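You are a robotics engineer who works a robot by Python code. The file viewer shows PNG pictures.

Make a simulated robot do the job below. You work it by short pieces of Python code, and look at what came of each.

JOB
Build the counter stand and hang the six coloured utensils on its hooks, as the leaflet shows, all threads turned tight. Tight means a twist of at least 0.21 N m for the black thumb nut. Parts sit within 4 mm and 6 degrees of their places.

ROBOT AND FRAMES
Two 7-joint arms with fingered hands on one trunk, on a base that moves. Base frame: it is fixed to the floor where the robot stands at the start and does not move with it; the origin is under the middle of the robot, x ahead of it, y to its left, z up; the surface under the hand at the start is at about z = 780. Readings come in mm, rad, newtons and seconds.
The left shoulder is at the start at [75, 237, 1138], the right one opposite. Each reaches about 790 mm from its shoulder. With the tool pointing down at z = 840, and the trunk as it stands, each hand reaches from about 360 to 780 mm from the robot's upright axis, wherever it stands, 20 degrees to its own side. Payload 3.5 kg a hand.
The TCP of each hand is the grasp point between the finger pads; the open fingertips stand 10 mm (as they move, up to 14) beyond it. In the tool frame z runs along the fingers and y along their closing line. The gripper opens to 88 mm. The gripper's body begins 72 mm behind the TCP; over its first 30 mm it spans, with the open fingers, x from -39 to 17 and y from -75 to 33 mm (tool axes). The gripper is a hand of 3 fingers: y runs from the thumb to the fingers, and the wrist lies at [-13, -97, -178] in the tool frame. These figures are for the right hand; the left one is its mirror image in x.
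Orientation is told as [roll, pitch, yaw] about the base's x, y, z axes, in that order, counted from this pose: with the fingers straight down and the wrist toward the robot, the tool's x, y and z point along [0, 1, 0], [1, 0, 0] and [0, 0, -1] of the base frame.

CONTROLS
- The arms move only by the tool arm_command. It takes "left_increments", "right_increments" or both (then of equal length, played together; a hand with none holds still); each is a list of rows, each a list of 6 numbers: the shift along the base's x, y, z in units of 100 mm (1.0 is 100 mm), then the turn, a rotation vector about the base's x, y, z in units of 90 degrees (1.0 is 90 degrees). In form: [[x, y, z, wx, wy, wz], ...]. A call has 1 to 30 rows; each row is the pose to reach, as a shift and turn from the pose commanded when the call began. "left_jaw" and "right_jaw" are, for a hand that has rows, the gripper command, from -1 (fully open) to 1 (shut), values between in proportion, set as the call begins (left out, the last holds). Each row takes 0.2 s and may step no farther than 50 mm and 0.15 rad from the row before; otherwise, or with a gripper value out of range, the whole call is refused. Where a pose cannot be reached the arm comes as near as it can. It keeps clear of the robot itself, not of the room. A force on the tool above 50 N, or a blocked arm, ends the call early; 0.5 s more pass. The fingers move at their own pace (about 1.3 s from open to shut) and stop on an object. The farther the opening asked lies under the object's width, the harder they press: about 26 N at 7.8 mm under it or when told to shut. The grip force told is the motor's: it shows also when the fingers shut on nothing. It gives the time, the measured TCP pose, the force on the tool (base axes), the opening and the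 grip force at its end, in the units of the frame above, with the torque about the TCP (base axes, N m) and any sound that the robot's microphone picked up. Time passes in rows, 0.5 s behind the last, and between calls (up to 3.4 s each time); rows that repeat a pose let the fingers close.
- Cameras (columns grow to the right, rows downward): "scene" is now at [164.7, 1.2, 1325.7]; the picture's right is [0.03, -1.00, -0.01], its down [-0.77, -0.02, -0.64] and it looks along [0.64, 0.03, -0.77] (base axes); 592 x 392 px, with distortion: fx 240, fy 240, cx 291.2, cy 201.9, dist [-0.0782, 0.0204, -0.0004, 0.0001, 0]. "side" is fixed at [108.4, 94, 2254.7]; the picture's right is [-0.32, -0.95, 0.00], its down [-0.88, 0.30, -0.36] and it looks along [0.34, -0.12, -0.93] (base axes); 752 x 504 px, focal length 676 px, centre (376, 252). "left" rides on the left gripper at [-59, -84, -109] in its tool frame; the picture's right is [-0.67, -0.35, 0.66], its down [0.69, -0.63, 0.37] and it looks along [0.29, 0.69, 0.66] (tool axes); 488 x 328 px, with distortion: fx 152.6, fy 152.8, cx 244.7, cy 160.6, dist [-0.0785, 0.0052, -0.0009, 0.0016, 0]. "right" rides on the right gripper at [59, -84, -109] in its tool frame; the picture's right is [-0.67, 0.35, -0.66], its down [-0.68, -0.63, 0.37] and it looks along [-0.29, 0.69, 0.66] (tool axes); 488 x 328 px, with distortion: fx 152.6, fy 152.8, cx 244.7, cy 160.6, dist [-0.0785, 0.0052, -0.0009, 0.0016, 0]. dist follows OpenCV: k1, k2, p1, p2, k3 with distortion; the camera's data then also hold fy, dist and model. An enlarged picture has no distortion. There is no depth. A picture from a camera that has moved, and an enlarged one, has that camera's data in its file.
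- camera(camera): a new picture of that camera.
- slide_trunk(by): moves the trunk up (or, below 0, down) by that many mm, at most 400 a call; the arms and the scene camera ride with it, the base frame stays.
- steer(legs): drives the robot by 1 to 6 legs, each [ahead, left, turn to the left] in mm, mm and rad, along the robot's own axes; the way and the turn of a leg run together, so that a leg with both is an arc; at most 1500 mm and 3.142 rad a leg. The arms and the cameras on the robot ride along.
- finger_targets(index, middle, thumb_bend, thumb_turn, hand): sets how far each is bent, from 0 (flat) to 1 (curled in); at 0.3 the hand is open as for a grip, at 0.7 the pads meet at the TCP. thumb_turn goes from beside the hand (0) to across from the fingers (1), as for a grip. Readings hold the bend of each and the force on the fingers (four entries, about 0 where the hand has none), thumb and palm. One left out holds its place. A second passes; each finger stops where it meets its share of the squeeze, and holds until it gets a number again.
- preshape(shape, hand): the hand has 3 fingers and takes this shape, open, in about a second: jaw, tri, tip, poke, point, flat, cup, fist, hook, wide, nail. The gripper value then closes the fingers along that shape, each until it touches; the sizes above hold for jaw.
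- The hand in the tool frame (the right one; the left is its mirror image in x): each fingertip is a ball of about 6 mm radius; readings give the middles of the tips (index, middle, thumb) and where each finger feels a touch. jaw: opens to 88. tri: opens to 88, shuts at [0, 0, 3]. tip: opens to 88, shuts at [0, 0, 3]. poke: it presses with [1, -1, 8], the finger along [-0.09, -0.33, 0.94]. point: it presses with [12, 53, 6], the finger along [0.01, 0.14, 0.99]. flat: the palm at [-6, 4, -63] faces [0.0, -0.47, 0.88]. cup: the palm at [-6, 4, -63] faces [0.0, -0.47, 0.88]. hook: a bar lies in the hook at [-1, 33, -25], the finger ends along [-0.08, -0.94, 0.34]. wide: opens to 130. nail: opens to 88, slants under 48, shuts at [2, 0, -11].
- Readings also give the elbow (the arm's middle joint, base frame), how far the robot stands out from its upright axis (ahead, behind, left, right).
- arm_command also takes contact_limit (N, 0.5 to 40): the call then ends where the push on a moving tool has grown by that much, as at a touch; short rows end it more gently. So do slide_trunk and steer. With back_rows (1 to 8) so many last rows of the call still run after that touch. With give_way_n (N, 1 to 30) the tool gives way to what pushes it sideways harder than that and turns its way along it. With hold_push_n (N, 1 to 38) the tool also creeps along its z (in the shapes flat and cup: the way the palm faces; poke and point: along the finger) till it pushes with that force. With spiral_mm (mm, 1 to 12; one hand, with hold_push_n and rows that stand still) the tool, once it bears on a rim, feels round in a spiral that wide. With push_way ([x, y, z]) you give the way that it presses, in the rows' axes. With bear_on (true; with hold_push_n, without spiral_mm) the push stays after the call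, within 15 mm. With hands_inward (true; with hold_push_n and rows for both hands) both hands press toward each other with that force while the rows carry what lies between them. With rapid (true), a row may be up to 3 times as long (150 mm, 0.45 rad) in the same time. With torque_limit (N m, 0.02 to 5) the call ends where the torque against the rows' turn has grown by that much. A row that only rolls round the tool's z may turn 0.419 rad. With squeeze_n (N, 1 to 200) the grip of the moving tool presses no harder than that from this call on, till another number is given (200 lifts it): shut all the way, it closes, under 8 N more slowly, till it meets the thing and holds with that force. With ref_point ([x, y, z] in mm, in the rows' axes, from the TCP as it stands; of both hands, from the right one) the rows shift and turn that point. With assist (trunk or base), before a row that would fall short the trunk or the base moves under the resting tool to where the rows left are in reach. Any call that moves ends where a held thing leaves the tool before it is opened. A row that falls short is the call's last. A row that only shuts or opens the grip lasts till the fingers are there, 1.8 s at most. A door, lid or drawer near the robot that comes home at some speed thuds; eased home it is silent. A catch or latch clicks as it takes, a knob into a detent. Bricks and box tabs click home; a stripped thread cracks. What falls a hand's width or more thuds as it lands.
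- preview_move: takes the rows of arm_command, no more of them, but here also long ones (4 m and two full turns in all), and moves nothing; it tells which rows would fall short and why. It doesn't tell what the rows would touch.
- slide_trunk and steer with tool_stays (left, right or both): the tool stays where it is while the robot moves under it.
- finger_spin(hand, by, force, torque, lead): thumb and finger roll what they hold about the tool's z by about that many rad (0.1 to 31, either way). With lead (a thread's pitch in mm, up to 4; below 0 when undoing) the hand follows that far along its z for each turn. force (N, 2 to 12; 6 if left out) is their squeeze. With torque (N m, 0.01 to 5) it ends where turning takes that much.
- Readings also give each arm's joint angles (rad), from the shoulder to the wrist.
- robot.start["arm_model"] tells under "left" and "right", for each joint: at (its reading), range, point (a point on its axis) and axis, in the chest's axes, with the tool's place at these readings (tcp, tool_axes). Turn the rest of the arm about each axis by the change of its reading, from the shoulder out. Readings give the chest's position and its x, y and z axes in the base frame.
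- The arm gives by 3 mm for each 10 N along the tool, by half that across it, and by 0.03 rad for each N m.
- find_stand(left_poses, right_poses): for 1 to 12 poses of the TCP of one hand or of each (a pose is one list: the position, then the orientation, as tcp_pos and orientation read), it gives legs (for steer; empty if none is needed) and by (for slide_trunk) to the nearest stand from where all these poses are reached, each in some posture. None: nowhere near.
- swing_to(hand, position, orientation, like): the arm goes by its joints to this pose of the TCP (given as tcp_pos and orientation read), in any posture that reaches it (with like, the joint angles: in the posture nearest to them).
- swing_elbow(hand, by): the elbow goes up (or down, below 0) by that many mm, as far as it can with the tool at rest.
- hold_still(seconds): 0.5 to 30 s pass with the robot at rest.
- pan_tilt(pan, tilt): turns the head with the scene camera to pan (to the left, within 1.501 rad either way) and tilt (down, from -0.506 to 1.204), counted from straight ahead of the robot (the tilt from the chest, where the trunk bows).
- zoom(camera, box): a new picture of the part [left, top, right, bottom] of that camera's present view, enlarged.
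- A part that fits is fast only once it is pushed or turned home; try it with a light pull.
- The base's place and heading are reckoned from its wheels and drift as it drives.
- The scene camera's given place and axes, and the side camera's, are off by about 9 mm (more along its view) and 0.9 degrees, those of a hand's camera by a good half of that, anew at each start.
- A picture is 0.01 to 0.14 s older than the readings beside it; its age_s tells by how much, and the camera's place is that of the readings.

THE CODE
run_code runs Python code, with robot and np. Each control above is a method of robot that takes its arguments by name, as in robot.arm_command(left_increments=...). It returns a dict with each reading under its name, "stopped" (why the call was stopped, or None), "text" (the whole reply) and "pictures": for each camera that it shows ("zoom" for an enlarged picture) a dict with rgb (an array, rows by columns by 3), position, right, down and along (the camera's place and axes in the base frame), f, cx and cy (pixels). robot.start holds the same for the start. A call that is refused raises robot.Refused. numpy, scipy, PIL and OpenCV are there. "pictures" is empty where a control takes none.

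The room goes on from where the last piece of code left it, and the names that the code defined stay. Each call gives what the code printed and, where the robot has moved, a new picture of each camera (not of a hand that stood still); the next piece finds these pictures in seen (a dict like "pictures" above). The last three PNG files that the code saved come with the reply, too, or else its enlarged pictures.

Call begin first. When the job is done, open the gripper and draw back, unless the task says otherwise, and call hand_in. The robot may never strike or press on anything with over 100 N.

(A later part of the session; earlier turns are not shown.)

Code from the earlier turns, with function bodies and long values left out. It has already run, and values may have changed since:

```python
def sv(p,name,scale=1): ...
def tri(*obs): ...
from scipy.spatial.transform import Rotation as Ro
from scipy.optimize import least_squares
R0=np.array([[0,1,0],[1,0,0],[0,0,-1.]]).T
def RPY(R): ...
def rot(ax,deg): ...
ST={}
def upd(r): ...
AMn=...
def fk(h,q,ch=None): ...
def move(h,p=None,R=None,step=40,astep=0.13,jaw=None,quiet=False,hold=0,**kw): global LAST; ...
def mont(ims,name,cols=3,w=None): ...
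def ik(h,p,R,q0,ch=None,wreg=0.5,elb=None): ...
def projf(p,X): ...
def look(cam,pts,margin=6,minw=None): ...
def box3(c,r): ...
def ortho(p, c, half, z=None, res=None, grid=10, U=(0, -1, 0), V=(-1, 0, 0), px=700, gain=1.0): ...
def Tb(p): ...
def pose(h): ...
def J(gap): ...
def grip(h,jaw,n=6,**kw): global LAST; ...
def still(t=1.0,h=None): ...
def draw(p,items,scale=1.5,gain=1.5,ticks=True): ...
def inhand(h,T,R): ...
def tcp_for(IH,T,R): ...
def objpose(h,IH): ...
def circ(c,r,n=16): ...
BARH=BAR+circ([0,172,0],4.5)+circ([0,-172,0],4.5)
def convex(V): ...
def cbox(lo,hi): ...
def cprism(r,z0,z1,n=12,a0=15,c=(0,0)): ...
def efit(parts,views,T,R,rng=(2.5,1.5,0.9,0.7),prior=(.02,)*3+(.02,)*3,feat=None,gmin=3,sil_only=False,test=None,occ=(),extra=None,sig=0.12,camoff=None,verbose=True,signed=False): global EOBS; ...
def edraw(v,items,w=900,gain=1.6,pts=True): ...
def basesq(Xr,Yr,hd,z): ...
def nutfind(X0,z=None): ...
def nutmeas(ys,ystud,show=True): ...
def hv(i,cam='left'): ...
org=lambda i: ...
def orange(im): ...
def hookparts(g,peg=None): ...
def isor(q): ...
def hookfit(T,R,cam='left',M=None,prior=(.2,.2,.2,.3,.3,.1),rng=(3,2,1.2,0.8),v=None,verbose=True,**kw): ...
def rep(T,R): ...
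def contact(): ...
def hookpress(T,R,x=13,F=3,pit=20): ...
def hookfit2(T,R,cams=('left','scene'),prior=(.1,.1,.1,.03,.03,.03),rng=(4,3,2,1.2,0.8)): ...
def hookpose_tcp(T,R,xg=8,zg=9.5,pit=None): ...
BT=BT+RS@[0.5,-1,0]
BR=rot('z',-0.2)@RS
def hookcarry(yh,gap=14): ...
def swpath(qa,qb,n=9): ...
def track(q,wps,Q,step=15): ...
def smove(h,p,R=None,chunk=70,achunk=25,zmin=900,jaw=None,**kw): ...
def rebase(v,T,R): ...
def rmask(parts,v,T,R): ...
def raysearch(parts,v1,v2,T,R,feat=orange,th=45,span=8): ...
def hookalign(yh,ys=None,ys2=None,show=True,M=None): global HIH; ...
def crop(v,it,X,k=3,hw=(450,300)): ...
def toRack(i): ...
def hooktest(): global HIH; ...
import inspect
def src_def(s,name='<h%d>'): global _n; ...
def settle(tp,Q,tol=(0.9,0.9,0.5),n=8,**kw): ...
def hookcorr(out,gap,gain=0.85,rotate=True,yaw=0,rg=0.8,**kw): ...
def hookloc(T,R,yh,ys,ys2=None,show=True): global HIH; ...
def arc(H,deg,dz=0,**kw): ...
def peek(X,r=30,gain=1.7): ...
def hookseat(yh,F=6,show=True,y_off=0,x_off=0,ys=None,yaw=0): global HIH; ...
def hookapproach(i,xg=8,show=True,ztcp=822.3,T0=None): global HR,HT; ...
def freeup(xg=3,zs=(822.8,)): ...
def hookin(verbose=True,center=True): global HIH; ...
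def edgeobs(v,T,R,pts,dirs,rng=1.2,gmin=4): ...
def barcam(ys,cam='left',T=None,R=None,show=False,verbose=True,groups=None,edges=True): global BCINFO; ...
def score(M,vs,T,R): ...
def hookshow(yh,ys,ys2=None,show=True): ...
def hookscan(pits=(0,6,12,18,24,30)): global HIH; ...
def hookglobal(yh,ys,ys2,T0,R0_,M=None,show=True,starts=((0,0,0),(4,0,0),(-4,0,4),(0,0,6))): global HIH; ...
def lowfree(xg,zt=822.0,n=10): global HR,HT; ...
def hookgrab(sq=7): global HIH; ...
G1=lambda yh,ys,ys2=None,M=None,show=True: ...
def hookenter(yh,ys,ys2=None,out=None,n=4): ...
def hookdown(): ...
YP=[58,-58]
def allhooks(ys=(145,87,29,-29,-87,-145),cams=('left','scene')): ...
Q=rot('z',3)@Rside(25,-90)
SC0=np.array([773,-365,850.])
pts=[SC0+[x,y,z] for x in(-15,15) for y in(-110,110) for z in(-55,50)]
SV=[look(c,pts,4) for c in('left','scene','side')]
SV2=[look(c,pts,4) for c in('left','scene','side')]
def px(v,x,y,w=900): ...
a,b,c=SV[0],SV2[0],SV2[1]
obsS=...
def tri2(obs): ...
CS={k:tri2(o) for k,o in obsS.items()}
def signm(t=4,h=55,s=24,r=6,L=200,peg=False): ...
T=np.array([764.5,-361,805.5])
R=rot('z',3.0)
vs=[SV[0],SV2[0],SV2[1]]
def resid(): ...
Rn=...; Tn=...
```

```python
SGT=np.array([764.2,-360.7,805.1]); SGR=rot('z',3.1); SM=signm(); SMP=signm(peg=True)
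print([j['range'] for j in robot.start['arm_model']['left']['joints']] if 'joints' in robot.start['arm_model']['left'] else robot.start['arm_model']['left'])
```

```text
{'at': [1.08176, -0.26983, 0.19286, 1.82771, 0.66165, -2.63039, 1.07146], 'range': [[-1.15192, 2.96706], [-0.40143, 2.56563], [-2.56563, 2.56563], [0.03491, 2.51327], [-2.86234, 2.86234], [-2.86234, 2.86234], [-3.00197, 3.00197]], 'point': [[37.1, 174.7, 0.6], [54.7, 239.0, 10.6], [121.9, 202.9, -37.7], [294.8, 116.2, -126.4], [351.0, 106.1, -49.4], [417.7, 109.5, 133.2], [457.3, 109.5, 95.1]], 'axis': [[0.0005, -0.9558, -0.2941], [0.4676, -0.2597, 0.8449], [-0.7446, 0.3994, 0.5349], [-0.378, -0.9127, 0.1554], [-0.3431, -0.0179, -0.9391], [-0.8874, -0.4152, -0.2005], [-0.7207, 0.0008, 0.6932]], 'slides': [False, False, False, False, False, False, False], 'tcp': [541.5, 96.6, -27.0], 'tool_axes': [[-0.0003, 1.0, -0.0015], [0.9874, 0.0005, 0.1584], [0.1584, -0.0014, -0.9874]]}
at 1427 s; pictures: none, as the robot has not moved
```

```python
def trackR(q,wps,step=15,astep=0.08,verbose=True):
    P,Q=fk('left',q)[:2]; m=AMn['left']['rng']; worst=9
    for w,Rw in wps:
        rv=Ro.from_matrix(Rw@Q.T).as_rotvec(); n=int(max(np.linalg.norm(w-P)/step,np.linalg.norm(rv)/astep))+1; em=0
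        for k in range(1,n+1): q,e=ik('left',P+(np.array(w)-P)*k/n,Ro.from_rotvec(rv*k/n).as_matrix()@Q,q,wreg=3); em=max(em,e); worst=min(worst,(q-m[:,0]).min(),(m[:,1]-q).min())
        P=np.array(w,float); Q=Rw; pts=fk('left',q)[2]
        if verbose: print(P.round(),np.round(q,2).tolist(),'el',Tb(pts[3]).round(),'wr',Tb(pts[5]).round(),'e %.1f'%em)
    return q,worst
q=np.array(ST['left_joint angles'])
for roll in (-30,-45,-60):
    Qs=SGR@rot('x',roll)@R0; Qb=BR@rot('x',roll)@R0; g=SGT+[0,0,61]
    print(roll); print(trackR(q,[(np.array([700,-250,960.]),pose('left')[1]),(g+[-20,30,80],Qs),(g,Qs),(g+[0,0,40],Qs),(np.array([770,-310,1200.]),Qb),(BT+[0,0,85],Qb),(BT+[0,0,61],Qb)])[1])
```

```text
-30
[ 700. -250.  960.] [-0.23, 0.29, 0.67, 2.01, 1.29, -1.59, -0.76] el [ 366. -103. 1039.] wr [ 609. -228. 1127.] e 0.0
[ 744. -331.  946.] [0.25, -0.13, 1.0, 1.88, 0.59, -1.44, 0.58] el [ 332. -285. 1030.] wr [ 611. -307. 1094.] e 0.0
[ 764. -361.  866.] [0.26, -0.08, 0.96, 1.53, 0.48, -1.06, 0.44] el [ 347. -282. 1031.] wr [ 628. -339. 1014.] e 0.0
[ 764. -361.  906.] [0.29, -0.1, 0.97, 1.66, 0.48, -1.22, 0.52] el [ 345. -292. 1033.] wr [ 628. -339. 1054.] e 0.0
[ 770. -310. 1200.] [0.92, 0.15, 1.22, 2.12, 0.76, -2.57, 0.96] el [ 463. -409. 1153.] wr [ 638. -291. 1348.] e 0.0
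[ 903. -289. 1207.] [0.84, 0.55, 1.12, 1.5, 0.69, -2.11, 0.85] el [ 548. -330. 1181.] wr [ 772. -285. 1355.] e 0.0
[ 903. -289. 1183.] [0.79, 0.52, 1.12, 1.5, 0.69, -2.04, 0.82] el [ 541. -324. 1165.] wr [ 772. -285. 1331.] e 0.0
0.27521921966385976
-45
[ 700. -250.  960.] [-0.23, 0.29, 0.67, 2.01, 1.29, -1.59, -0.76] el [ 366. -103. 1039.] wr [ 609. -228. 1127.] e 0.0
[ 744. -331.  946.] [0.16, -0.1, 1.02, 1.82, 0.89, -1.31, 0.54] el [ 329. -256. 1023.] wr [ 613. -273. 1063.] e 0.0
[ 764. -361.  866.] [0.21, -0.05, 1.01, 1.45, 0.85, -0.98, 0.27] el [ 349. -264. 1026.] wr [ 630. -305.  983.] e 0.0
[ 764. -361.  906.] [0.23, -0.07, 1.01, 1.6, 0.82, -1.12, 0.41] el [ 345. -270. 1027.] wr [ 630. -305. 1023.] e 0.0
[ 770. -310. 1200.] [0.51, 0.31, 1.06, 2.13, 1.27, -2.39, 1.43] el [ 475. -294. 1084.] wr [ 639. -256. 1317.] e 0.0
[ 903. -289. 1207.] [0.62, 0.62, 1.06, 1.51, 1.05, -1.95, 1.04] el [ 548. -271. 1148.] wr [ 774. -250. 1324.] e 0.0
[ 903. -289. 1183.] [0.59, 0.58, 1.07, 1.51, 1.03, -1.89, 0.99] el [ 539. -268. 1135.] wr [ 774. -250. 1300.] e 0.0
0.30575626802167977
-60
[ 700. -250.  960.] [-0.23, 0.29, 0.67, 2.01, 1.29, -1.59, -0.76] el [ 366. -103. 1039.] wr [ 609. -228. 1127.] e 0.0
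[ 744. -331.  946.] [0.09, -0.06, 1.02, 1.7, 1.21, -1.17, 0.43] el [ 328. -231. 1019.] wr [ 615. -247. 1024.] e 0.0
[ 764. -361.  866.] [0.19, -0.0, 1.05, 1.3, 1.28, -0.95, 0.05] el [ 357. -249. 1025.] wr [ 631. -279.  944.] e 0.0
[ 764. -361.  906.] [0.17, -0.03, 1.03, 1.47, 1.19, -1.03, 0.25] el [ 348. -251. 1024.] wr [ 631. -279.  984.] e 0.0
[ 770. -310. 1200.] [0.23, 0.37, 0.98, 2.12, 1.33, -1.86, 1.42] el [ 457. -209. 1058.] wr [ 640. -231. 1278.] e 0.0
[ 903. -289. 1207.] [0.44, 0.64, 1.03, 1.5, 1.26, -1.67, 1.08] el [ 537. -225. 1124.] wr [ 775. -224. 1285.] e 0.0
[ 903. -289. 1183.] [0.42, 0.6, 1.04, 1.49, 1.25, -1.62, 1.01] el [ 528. -226. 1114.] wr [ 775. -224. 1261.] e 0.0
0.3404344283906523
at 1427 s; pictures: none, as the robot has not moved
```

```python
Qs=SGR@rot('x',-45)@R0; g=SGT+[0,0,62]
smove('left',[700,-250,965],None)
upd(robot.preshape(shape='jaw',hand='left'))
smove('left',g+[-15,25,75],Qs,jaw=J(45))
smove('left',g+SGR@[0,20,45],Qs)
def signfit(T,R,cams=('left','scene'),M=None,rng=(3,2,1.2,0.8),prior=(.1,.1,.1,.03,.03,.03),vs=None,verbose=True):
    P=[T+R@[x,y,z] for x in(-8,8) for y in(-104,104) for z in(-16,82)]
    vs=vs or [look(c,P,4) for c in cams]
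    T,R=efit(SM[:1],vs,T,R,feat=orange,signed=True,sil_only=True,gmin=2,prior=prior,rng=rng,test=isor,verbose=verbose)
    return T,R,vs
T,R,vs=signfit(SGT,SGR); print(T,np.degrees(Ro.from_matrix(R).as_rotvec()))
mont([edraw(v,[(SM,T,R,(0,255,0))]) for v in vs],'a.png',2)
```

```text
left: p=[ 699.7 -251.3  965. ] rpy=[ 25.1   0.3 -86.9] F=[-0.2 -0.4 -0.3] T=[0.03, 0.01, -0.01] gap=21.9 grip=0.0 el=[ 377.  -59. 1041.] q=[-0.24, 0.3, 0.67, 2.03, 1.31, -1.59, -0.73]
left: p=[ 748.2 -336.6  944.8] rpy=[-45.4  -0.5   3.2] F=[-0.3 -0.5  0. ] T=[0.01, 0.01, -0.01] gap=44.8 grip=0.0 el=[ 377. -108. 1030.] q=[-0.12, 0.21, 0.58, 1.78, 0.86, -1.0, 0.89]
left: p=[ 765.  -340.2  912.2] rpy=[-45.    0.2   3.2] F=[0.5 0.6 0.2] T=[0.0, -0.01, 0.0] gap=44.9 grip=0.1 el=[ 392. -115. 1028.] q=[-0.08, 0.24, 0.56, 1.62, 0.87, -0.89, 0.79]
 efit n [364, 405] med 0.14 inl 0.64 sd [0.  0.  0.1 0.  0.  0. ] dil [0. 0.]
[ 762.7 -360.5  808.5] [ 0.9 -0.3  3.5]
at 1436 s; pictures: scene, left, side, a.png
```

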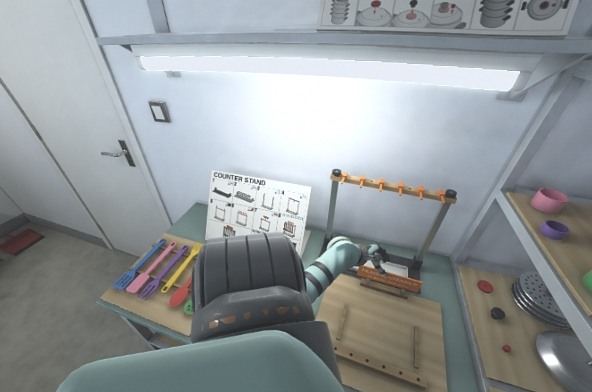

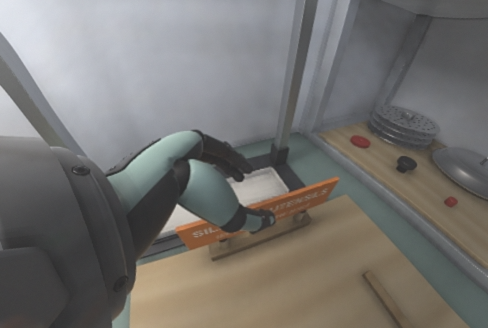

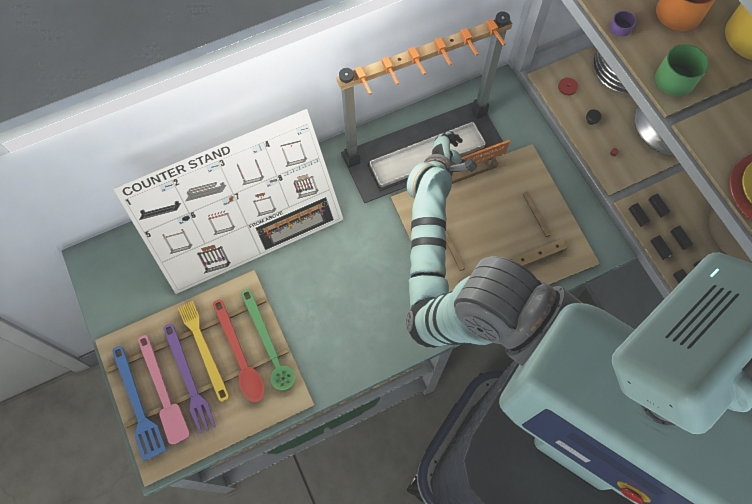

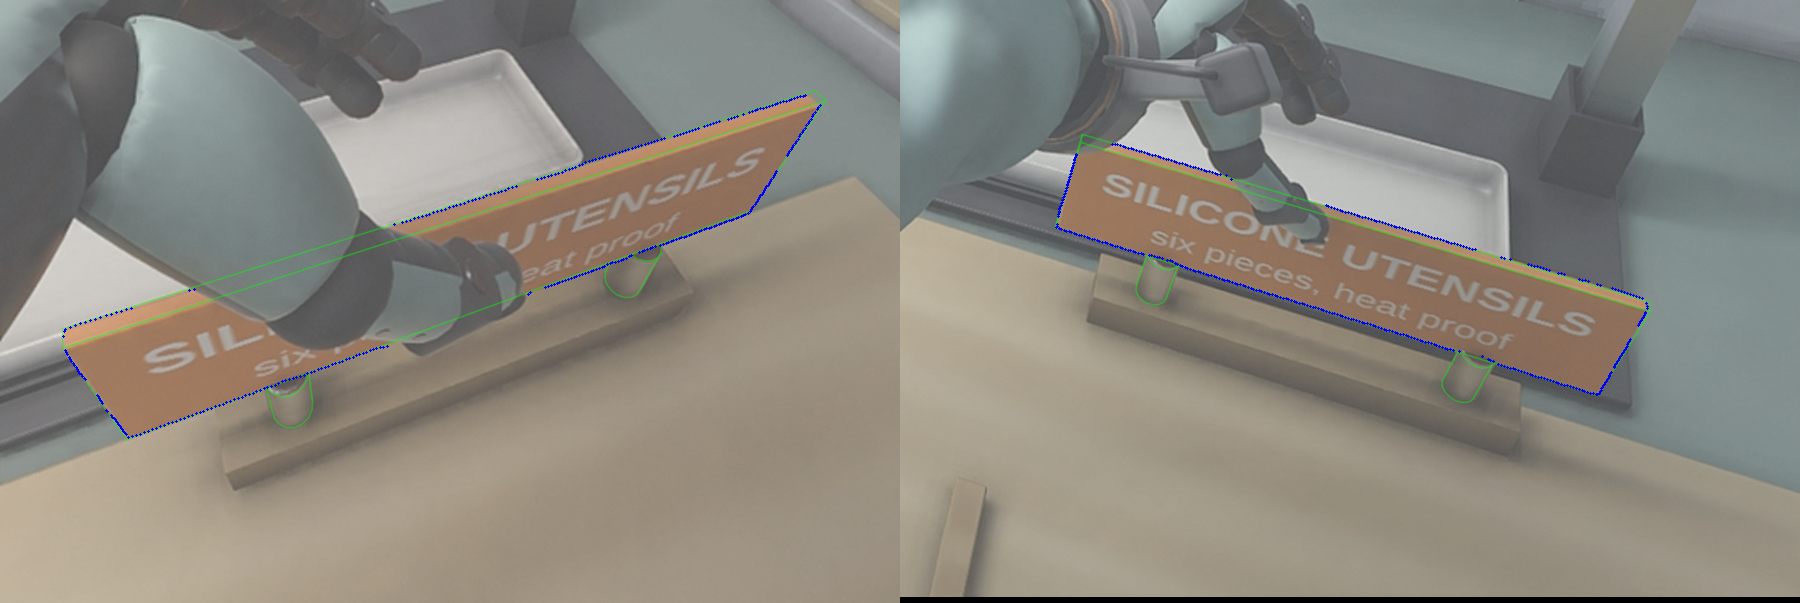

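```python
move('left',g+[-0.5,0,0],Qs,step=6,contact_limit=3)
T,R,vs=signfit(SGT,SGR,cams=('left',),prior=(.3,.3,.3,.3,.3,.1)); print(T,np.degrees(Ro.from_matrix(R).as_rotvec()),'tcp in sign',R.T@(pose('left')[0]-T))
v2=look('scene',box3(g,70))
mont([edraw(vs[0],[(SM,T,R,(0,255,0))]),edraw(v2,[(SM,T,R,(0,255,0))])],'a.png',2); print(ST['left_fingertips'],ST['left_finger forces'])
```

```text
left: p=[ 763.9 -360.4  865.4] rpy=[-44.9   0.2   3.2] F=[-0.4  0.9 -0.3] T=[0.0, 0.04, -0.01] gap=44.9 grip=0.2 el=[ 397. -130. 1025.] q=[-0.04, 0.21, 0.52, 1.45, 0.84, -0.72, 0.67]
 efit n [318] med 0.04 inl 0.92 sd [0.1 0.1 0.1 0.2 0.1 0.1] dil [0.]
[ 764.1 -362.   804.4] [-0.1 -0.1  3. ] tcp in sign [ 0.1  1.5 61. ]
[[-4.9, 28.5, 4.2], [8.2, 27.4, 3.2], [0.4, -29.2, 3.0]] [0.1, 0.0, 0.0, 0.0, 0.0, 0.1]
at 1438 s; pictures: scene, left, side, a.png
```

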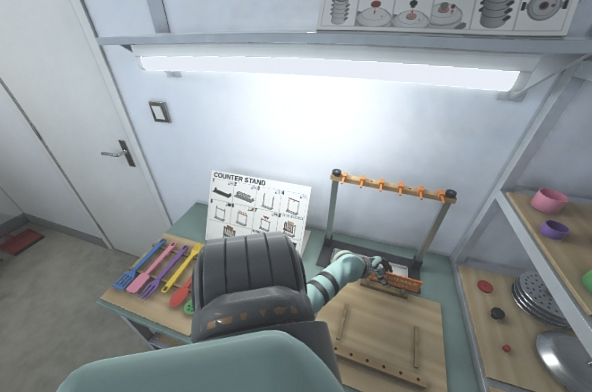

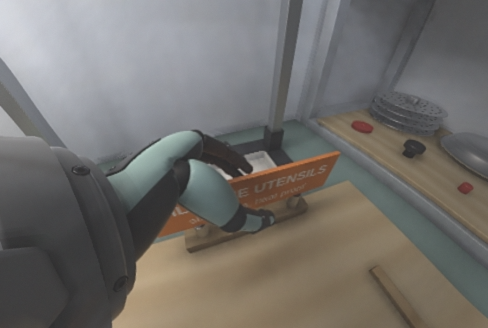

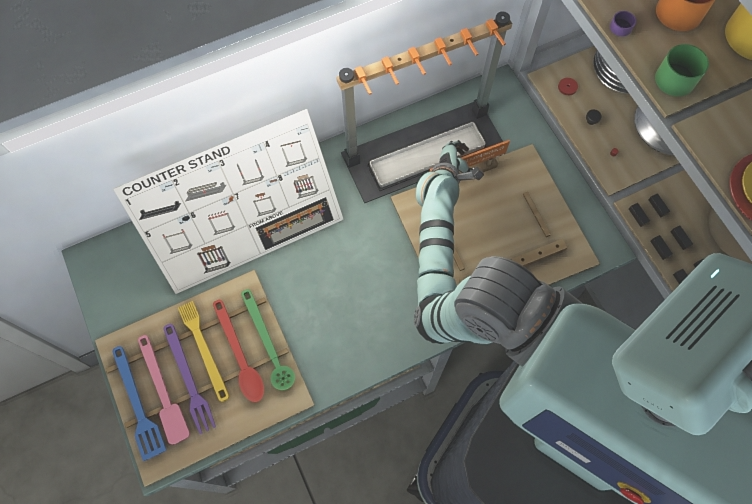

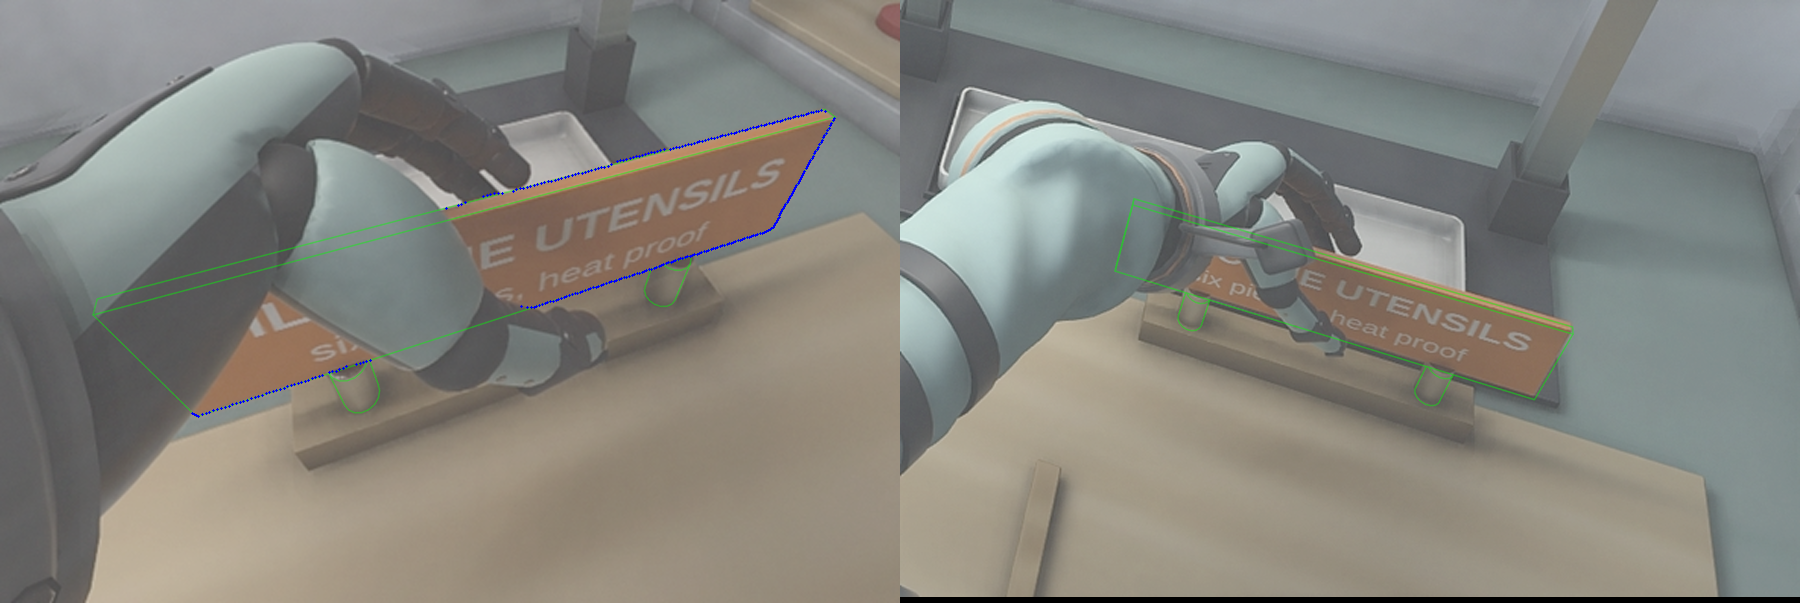

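```python
grip('left',J(12),n=5,squeeze_n=15); grip('left',1,n=8,squeeze_n=15)
T,R,vs=signfit(T,R,cams=('left',),prior=(.3,.3,.3,.1,.1,.1)); print(T,np.degrees(Ro.from_matrix(R).as_rotvec()),'tcp in sign',R.T@(pose('left')[0]-T)); SIH=inhand('left',T,R)
p,Q=pose('left'); move('left',p+[0,0,6],Q,step=2,contact_limit=6); still(0.6,'left')
T,R,vs=signfit(*objpose('left',SIH),cams=('left',),prior=(.3,.3,.3,.1,.1,.1)); print(T,np.degrees(Ro.from_matrix(R).as_rotvec()),'tcp in sign',R.T@(pose('left')[0]-T)); SIH=inhand('left',T,R)
sv({'rgb':edraw(vs[0],[(SM,T,R,(0,255,0))])},'a.png')
```

```text
left: p=[ 764.  -360.2  865.7] rpy=[-44.9   0.2   3.2] F=[ 0.5 -0.1  0.4] T=[0.02, 0.0, 0.01] gap=12.9 grip=0.0 el=[ 397. -130. 1025.] q=[-0.04, 0.21, 0.52, 1.45, 0.84, -0.72, 0.67]
   tips [[-5.8, 12.5, 2.6], [8.7, 12.0, 2.9], [0.3, -12.8, 1.3]] ff [0.1, 0.0, 0.0, 0.1, 0.0, 0.0] []
left: p=[ 764.2 -360.3  865.5] rpy=[-44.9   0.2   3.2] F=[0.2 0.6 0.4] T=[0.0, 0.01, 0.03] gap=2.9 grip=15.2 el=[ 397. -130. 1025.] q=[-0.04, 0.21, 0.52, 1.45, 0.84, -0.72, 0.67]
   tips [[-3.6, 5.5, 3.2], [9.5, 6.1, 3.3], [-0.5, -7.1, 2.6]] ff [8.8, 4.0, 0.1, 0.0, 12.6, 0.0] [('left_touch', [[-3.1, 1.6, 3.3], [8.9, 2.3, 3.2], [0.0, -2.8, 2.1]])]
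 efit n [331] med 0.03 inl 0.96 sd [0.1 0.1 0.1 0.2 0.1 0.1] dil [0.]
[ 762.8 -361.4  805.2] [ 0.3 -1.1  3.2] tcp in sign [ 2.6  1.4 60.3]
left: p=[ 763.1 -360.3  871.3] rpy=[-44.9   0.1   3.2] F=[-0.1 -0.7 -1.1] T=[-0.02, -0.04, 0.02] gap=2.9 grip=15.4 el=[ 393. -128. 1026.] q=[-0.04, 0.21, 0.53, 1.48, 0.83, -0.74, 0.69]
left meanF [0.47, 0.18, -0.52] F [0.3, -0.1, -0.9] T [-0.01, -0.02, 0.02] ff [8.8, 4.1, 0.1, 0.0, 12.6, 0.0] touch [[-3.5, 2.1, 2.7], [8.7, 1.6, 2.6], [0.2, -2.3, 2.1]]
 efit n [335] med 0.07 inl 0.95 sd [0.1 0.1 0.1 0.2 0.1 0.1] dil [0.]
[ 762.  -361.1  811.9] [-0.5 -1.1  3.1] tcp in sign [ 2.1  0.1 59.1]
at 1444 s; pictures: scene, left, side, a.png
```

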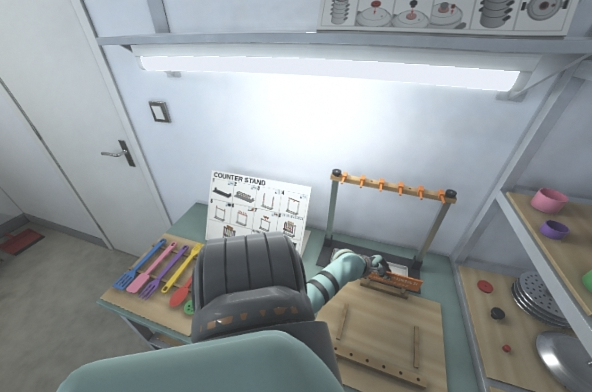

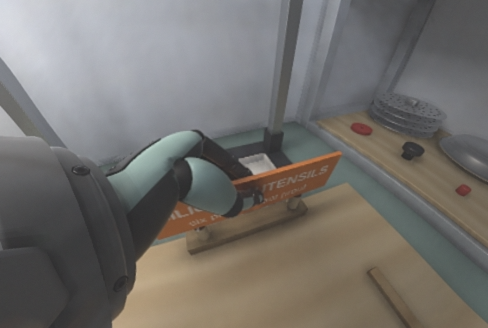

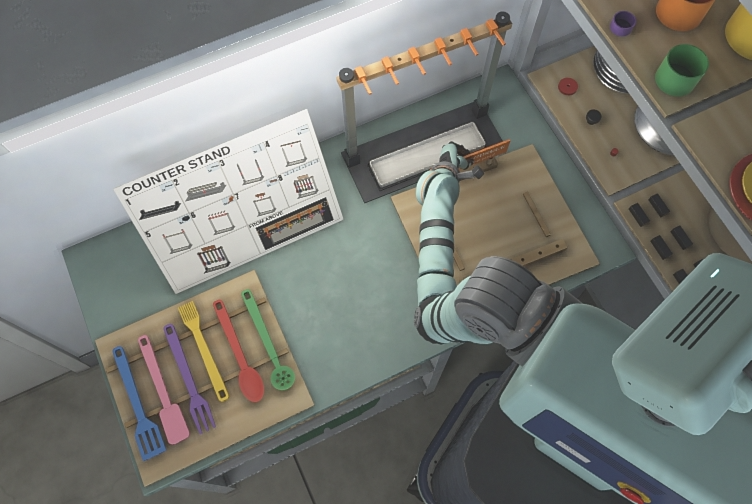

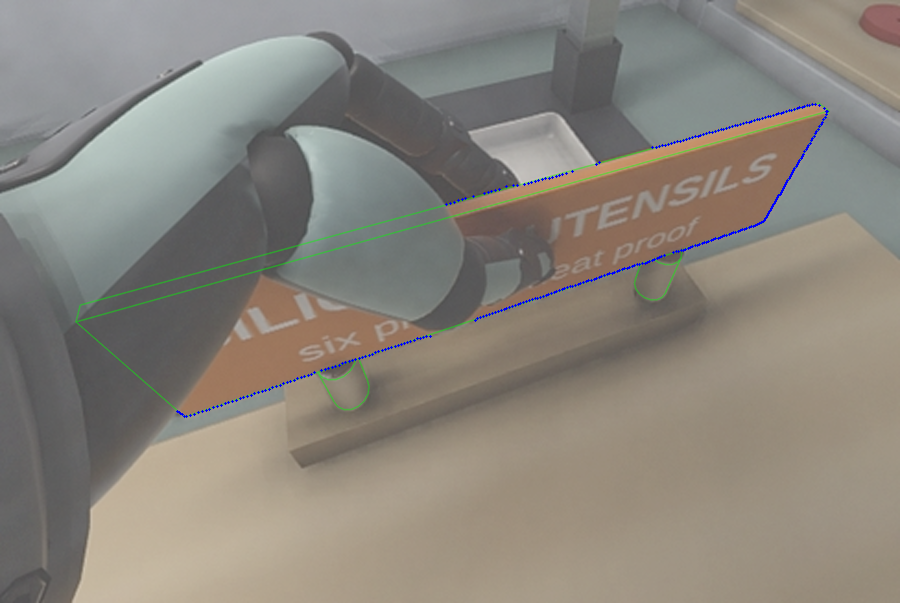

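```python
p,Q=pose('left'); r=move('left',p+[0,0,30],Q,step=3,contact_limit=6)
if not r['stopped']: smove('left',[760,-345,1000],Q)
T,R,vs=signfit(*objpose('left',SIH),cams=('left',),prior=(.3,.3,.3,.1,.1,.1)); print(T,np.degrees(Ro.from_matrix(R).as_rotvec()),'tcp in sign',R.T@(pose('left')[0]-T)); SIH=inhand('left',T,R)
ims=[]
for c in('left','scene'):
    for y in(58,-58):
        v=look(c,box3(T+R@[0,y,3],22)); ims.append(edraw(v,[(SMP,T,R,(0,255,0))],pts=False))
mont(ims,'a.png',2)
```

```text
left: p=[ 763.6 -360.3  900.7] rpy=[-44.9   0.2   3.2] F=[ 0.2  0.4 -0.5] T=[-0.01, 0.01, -0.01] gap=2.9 grip=15.0 el=[ 392. -129. 1027.] q=[-0.04, 0.21, 0.55, 1.58, 0.81, -0.86, 0.79]
left: p=[ 759.8 -344.3  999.9] rpy=[-44.9   0.2   3.2] F=[ 0.6  0.  -0.7] T=[0.01, 0.03, 0.01] gap=2.5 grip=15.2 el=[ 402. -111. 1035.] q=[-0.06, 0.27, 0.6, 1.89, 0.89, -1.22, 1.07]
 efit n [348] med 0.05 inl 0.97 sd [0.1 0.1 0.1 0.2 0.1 0.1] dil [0.]
[ 755.8 -346.4  941.4] [-1.1  2.9  3.1] tcp in sign [ 1.1  0.8 58.7]
at 1448 s; pictures: scene, left, side, a.png
```

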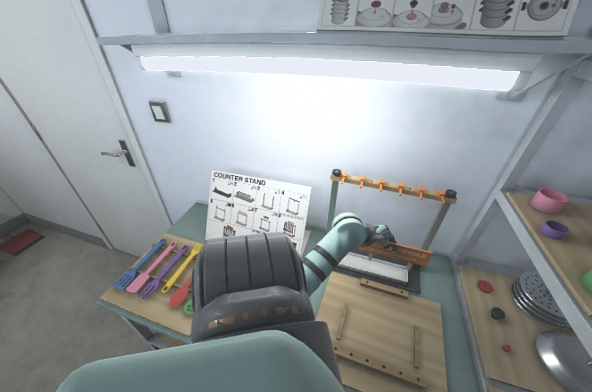

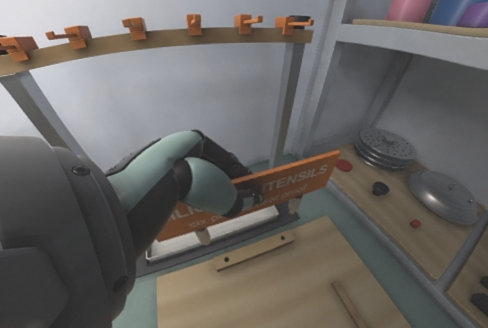

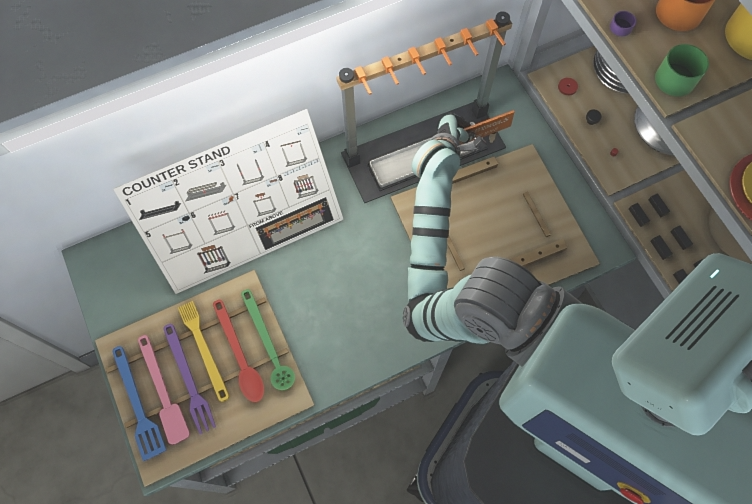

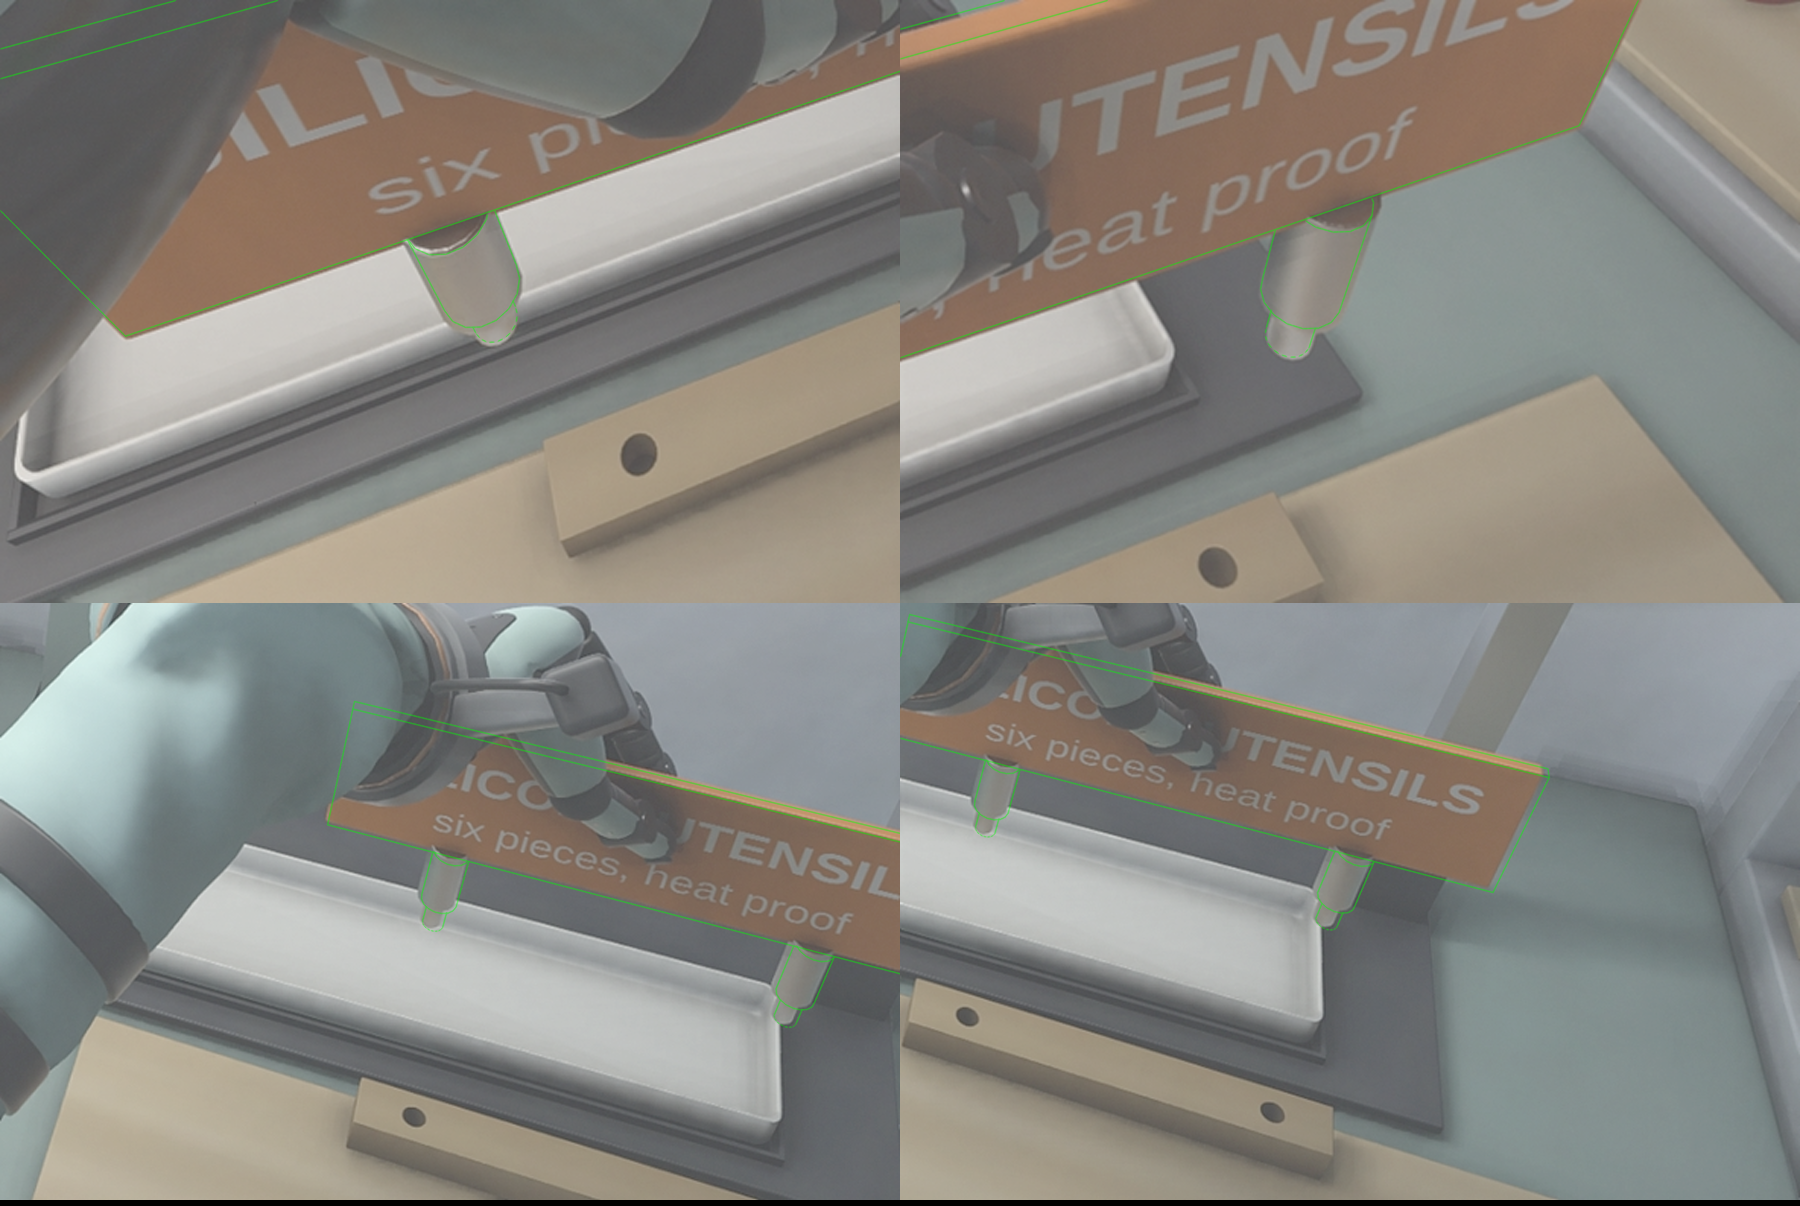

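```python
tp,Qt=tcp_for(SIH,BT+BR@[1,0,12+20],BR); print(tp,np.degrees(RPY(Qt)))
for w in ([765,-310,1120],[785,-297,tp[2]]):
    r=smove('left',w,Qt)
    if r['stopped']: break
else:
    T,R,vs=signfit(*objpose('left',SIH),cams=('left',),prior=(.3,.3,.3,.1,.1,.1)); SIH=inhand('left',T,R); tp,Qt=tcp_for(SIH,BT+BR@[1,0,12+20],BR)
    move('left',tp,Qt,step=15,contact_limit=4)
    T,R,vs=signfit(*objpose('left',SIH),cams=('left',),prior=(.3,.3,.3,.1,.1,.1)); SIH=inhand('left',T,R)
    v2=look('scene',[BT+BR@[0,y,z] for y in(-110,110) for z in(-20,115)])
    it=[(SMP,T,R,(0,255,0)),(BARH+circ([0,58,0],3.75)+circ([0,-58,0],3.75),BT,BR,(255,0,0))]
    v1=look('left',[BT+BR@[x,y,z] for x in(-30,15) for y in(-100,110) for z in(-20,60)])
    mont([edraw(v,it,pts=False) for v in(v1,v2)],'a.png',2)
```

```text
[ 905.  -287.7 1212.7] [-43.8  -2.7   4. ]
left: p=[ 764.4 -311.7 1119.1] rpy=[-43.9  -2.3   4.1] F=[-0.3  0.1 -0.9] T=[0.01, -0.04, 0.03] gap=2.5 grip=14.9 el=[ 450.  -81. 1059.] q=[-0.04, 0.47, 0.72, 2.11, 1.1, -1.59, 1.37]
left: p=[ 784.9 -298.5 1213.9] rpy=[-43.4  -2.6   4.2] F=[ 0.3  0.2 -0.6] T=[-0.02, -0.01, 0.01] gap=2.5 grip=15.0 el=[ 522.  -68. 1112.] q=[0.05, 0.74, 0.79, 2.09, 1.35, -1.84, 1.6]
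 efit n [340] med 0.06 inl 0.96 sd [0.1 0.1 0.1 0.1 0.1 0.1] dil [0.]
left: p=[ 907.1 -289.1 1213.3] rpy=[-44.2  -2.5   4.8] F=[ 0.1 -0.4 -1.2] T=[0.02, -0.04, -0.02] gap=2.8 grip=14.9 el=[ 573. -105. 1155.] q=[0.3, 0.86, 0.76, 1.53, 1.24, -1.62, 1.23]
 efit n [374] med 0.04 inl 0.99 sd [0.1 0.2 0.2 0.2 0.1 0.1] dil [0.]
at 1457 s; pictures: scene, left, side, a.png
```

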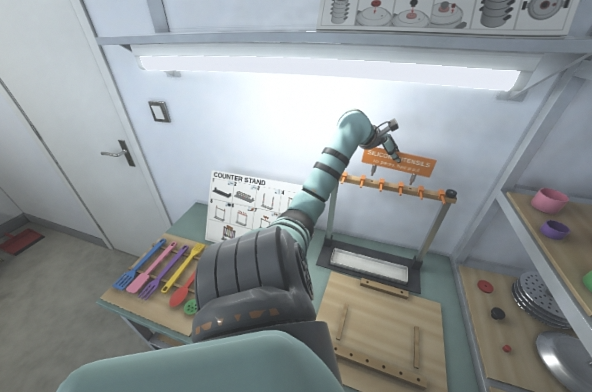

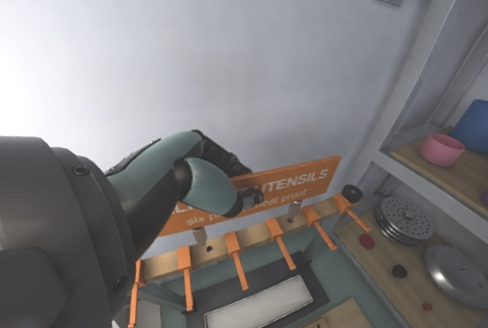

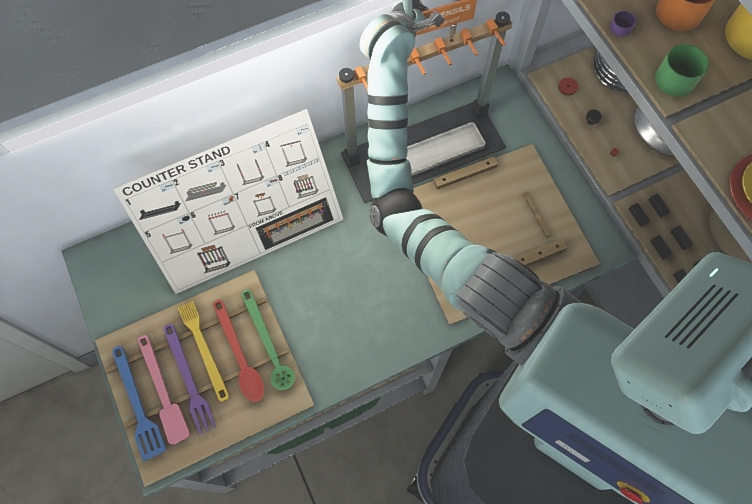

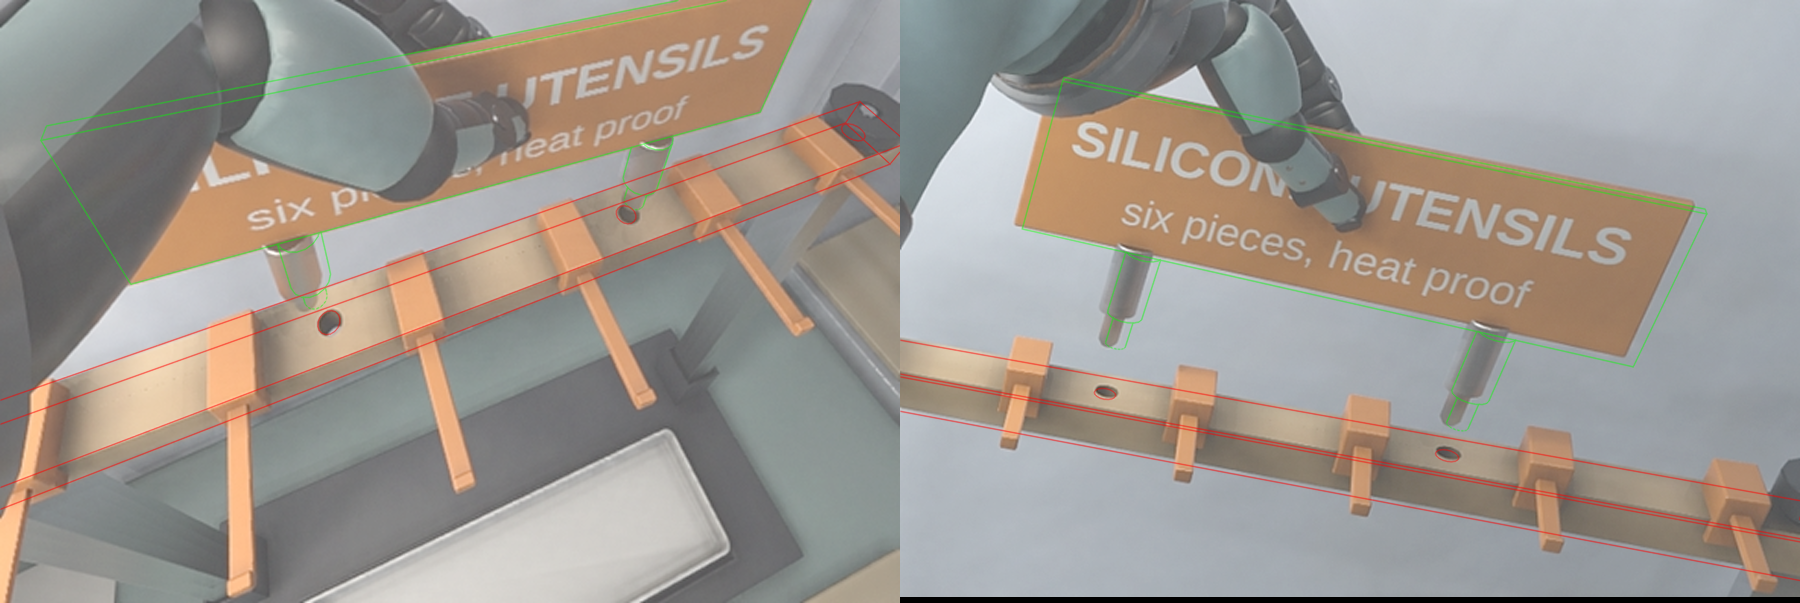

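```python
def signalign(show=True,ys=YP,refs=None,rng0=(5,3,2,1.2,0.8)):
    global SIH,SREF
    T,R=objpose('left',SIH); cams=('left','scene')
    ref=refs or {c:barcam(ys,cam=c,verbose=False)[:2] for c in cams}; SREF=ref; nb=BCINFO
    Tb_,Rb=ref['left']; G=BR@Rb.T; Tn=BT+G@(T-Tb_); R=G@R
    P=[T+R@[x,y,z] for x in(-8,8) for y in(-106,106) for z in(-16,84)]
    vs=[rebase(look(c,P,4),*ref[c])[0] for c in cams]
    zs=[rebase(look(c,box3(T+R@[0,y,3],20)),*ref[c])[0] for c in cams for y in(58,-58)]
    T,R=efit(SM[:1],vs,Tn,R,feat=orange,signed=True,sil_only=True,gmin=2,prior=(.1,.1,.1,.03,.03,.03),rng=rng0,test=isor,verbose=False)
    dl=lambda T,R:[BR.T@(T+R@[0,y,-12]-BT)-[0,y,0] for y in(58,-58)]
    d0=dl(T,R); M=SMP[1:] if d0[0][2]>0.5 else SM[1:]
    T,R=efit(M,zs,T,R,sil_only=True,gmin=2,prior=(.5,.5,2,2,3,2),rng=(1.2,0.8,0.6),verbose=False,occ=[(SM[:1],T,R)] if 0 else ())
    d=dl(T,R); ang=np.degrees(Ro.from_matrix(BR.T@R).as_rotvec())
    SIH=inhand('left',Tb_+G.T@(T-BT),G.T@R)
    print('pegs L',d[0],'R',d[1],'(plate only',d0[0],d0[1],') rot',ang,'F',ST['left_wrist_force'],[len(o[1]) for o in EOBS])
    if show:
        it=[(SMP,T,R,(0,255,0)),(BARH+circ([0,58,0],3.75)+circ([0,-58,0],3.75),BT,BR,(255,0,0))]
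        ims=[edraw(v,it) for v in zs[:2]]
        for v,y in zip(zs[2:],(58,-58)):
            c=(projf(v,T+R@[0,y,-4])[0]*3).astype(int); ims.append(edraw(v,it,w=1776)[max(0,c[1]-300):c[1]+300,max(0,c[0]-450):c[0]+450])
        mont(ims,'a.png',2)
    return d,ang,T,R
so=signalign()
```

```text
pegs L [-1.2  3.4 21.7] R [-3.   3.6 15.2] (plate only [ 0.6  3.5 21.3] [-2.4  3.7 15.5] ) rot [ 3.2  2.1 -0.8] F [0.1, -0.4, -1.2] [46, 53, 155, 171]
at 1457 s; pictures: a.png
```

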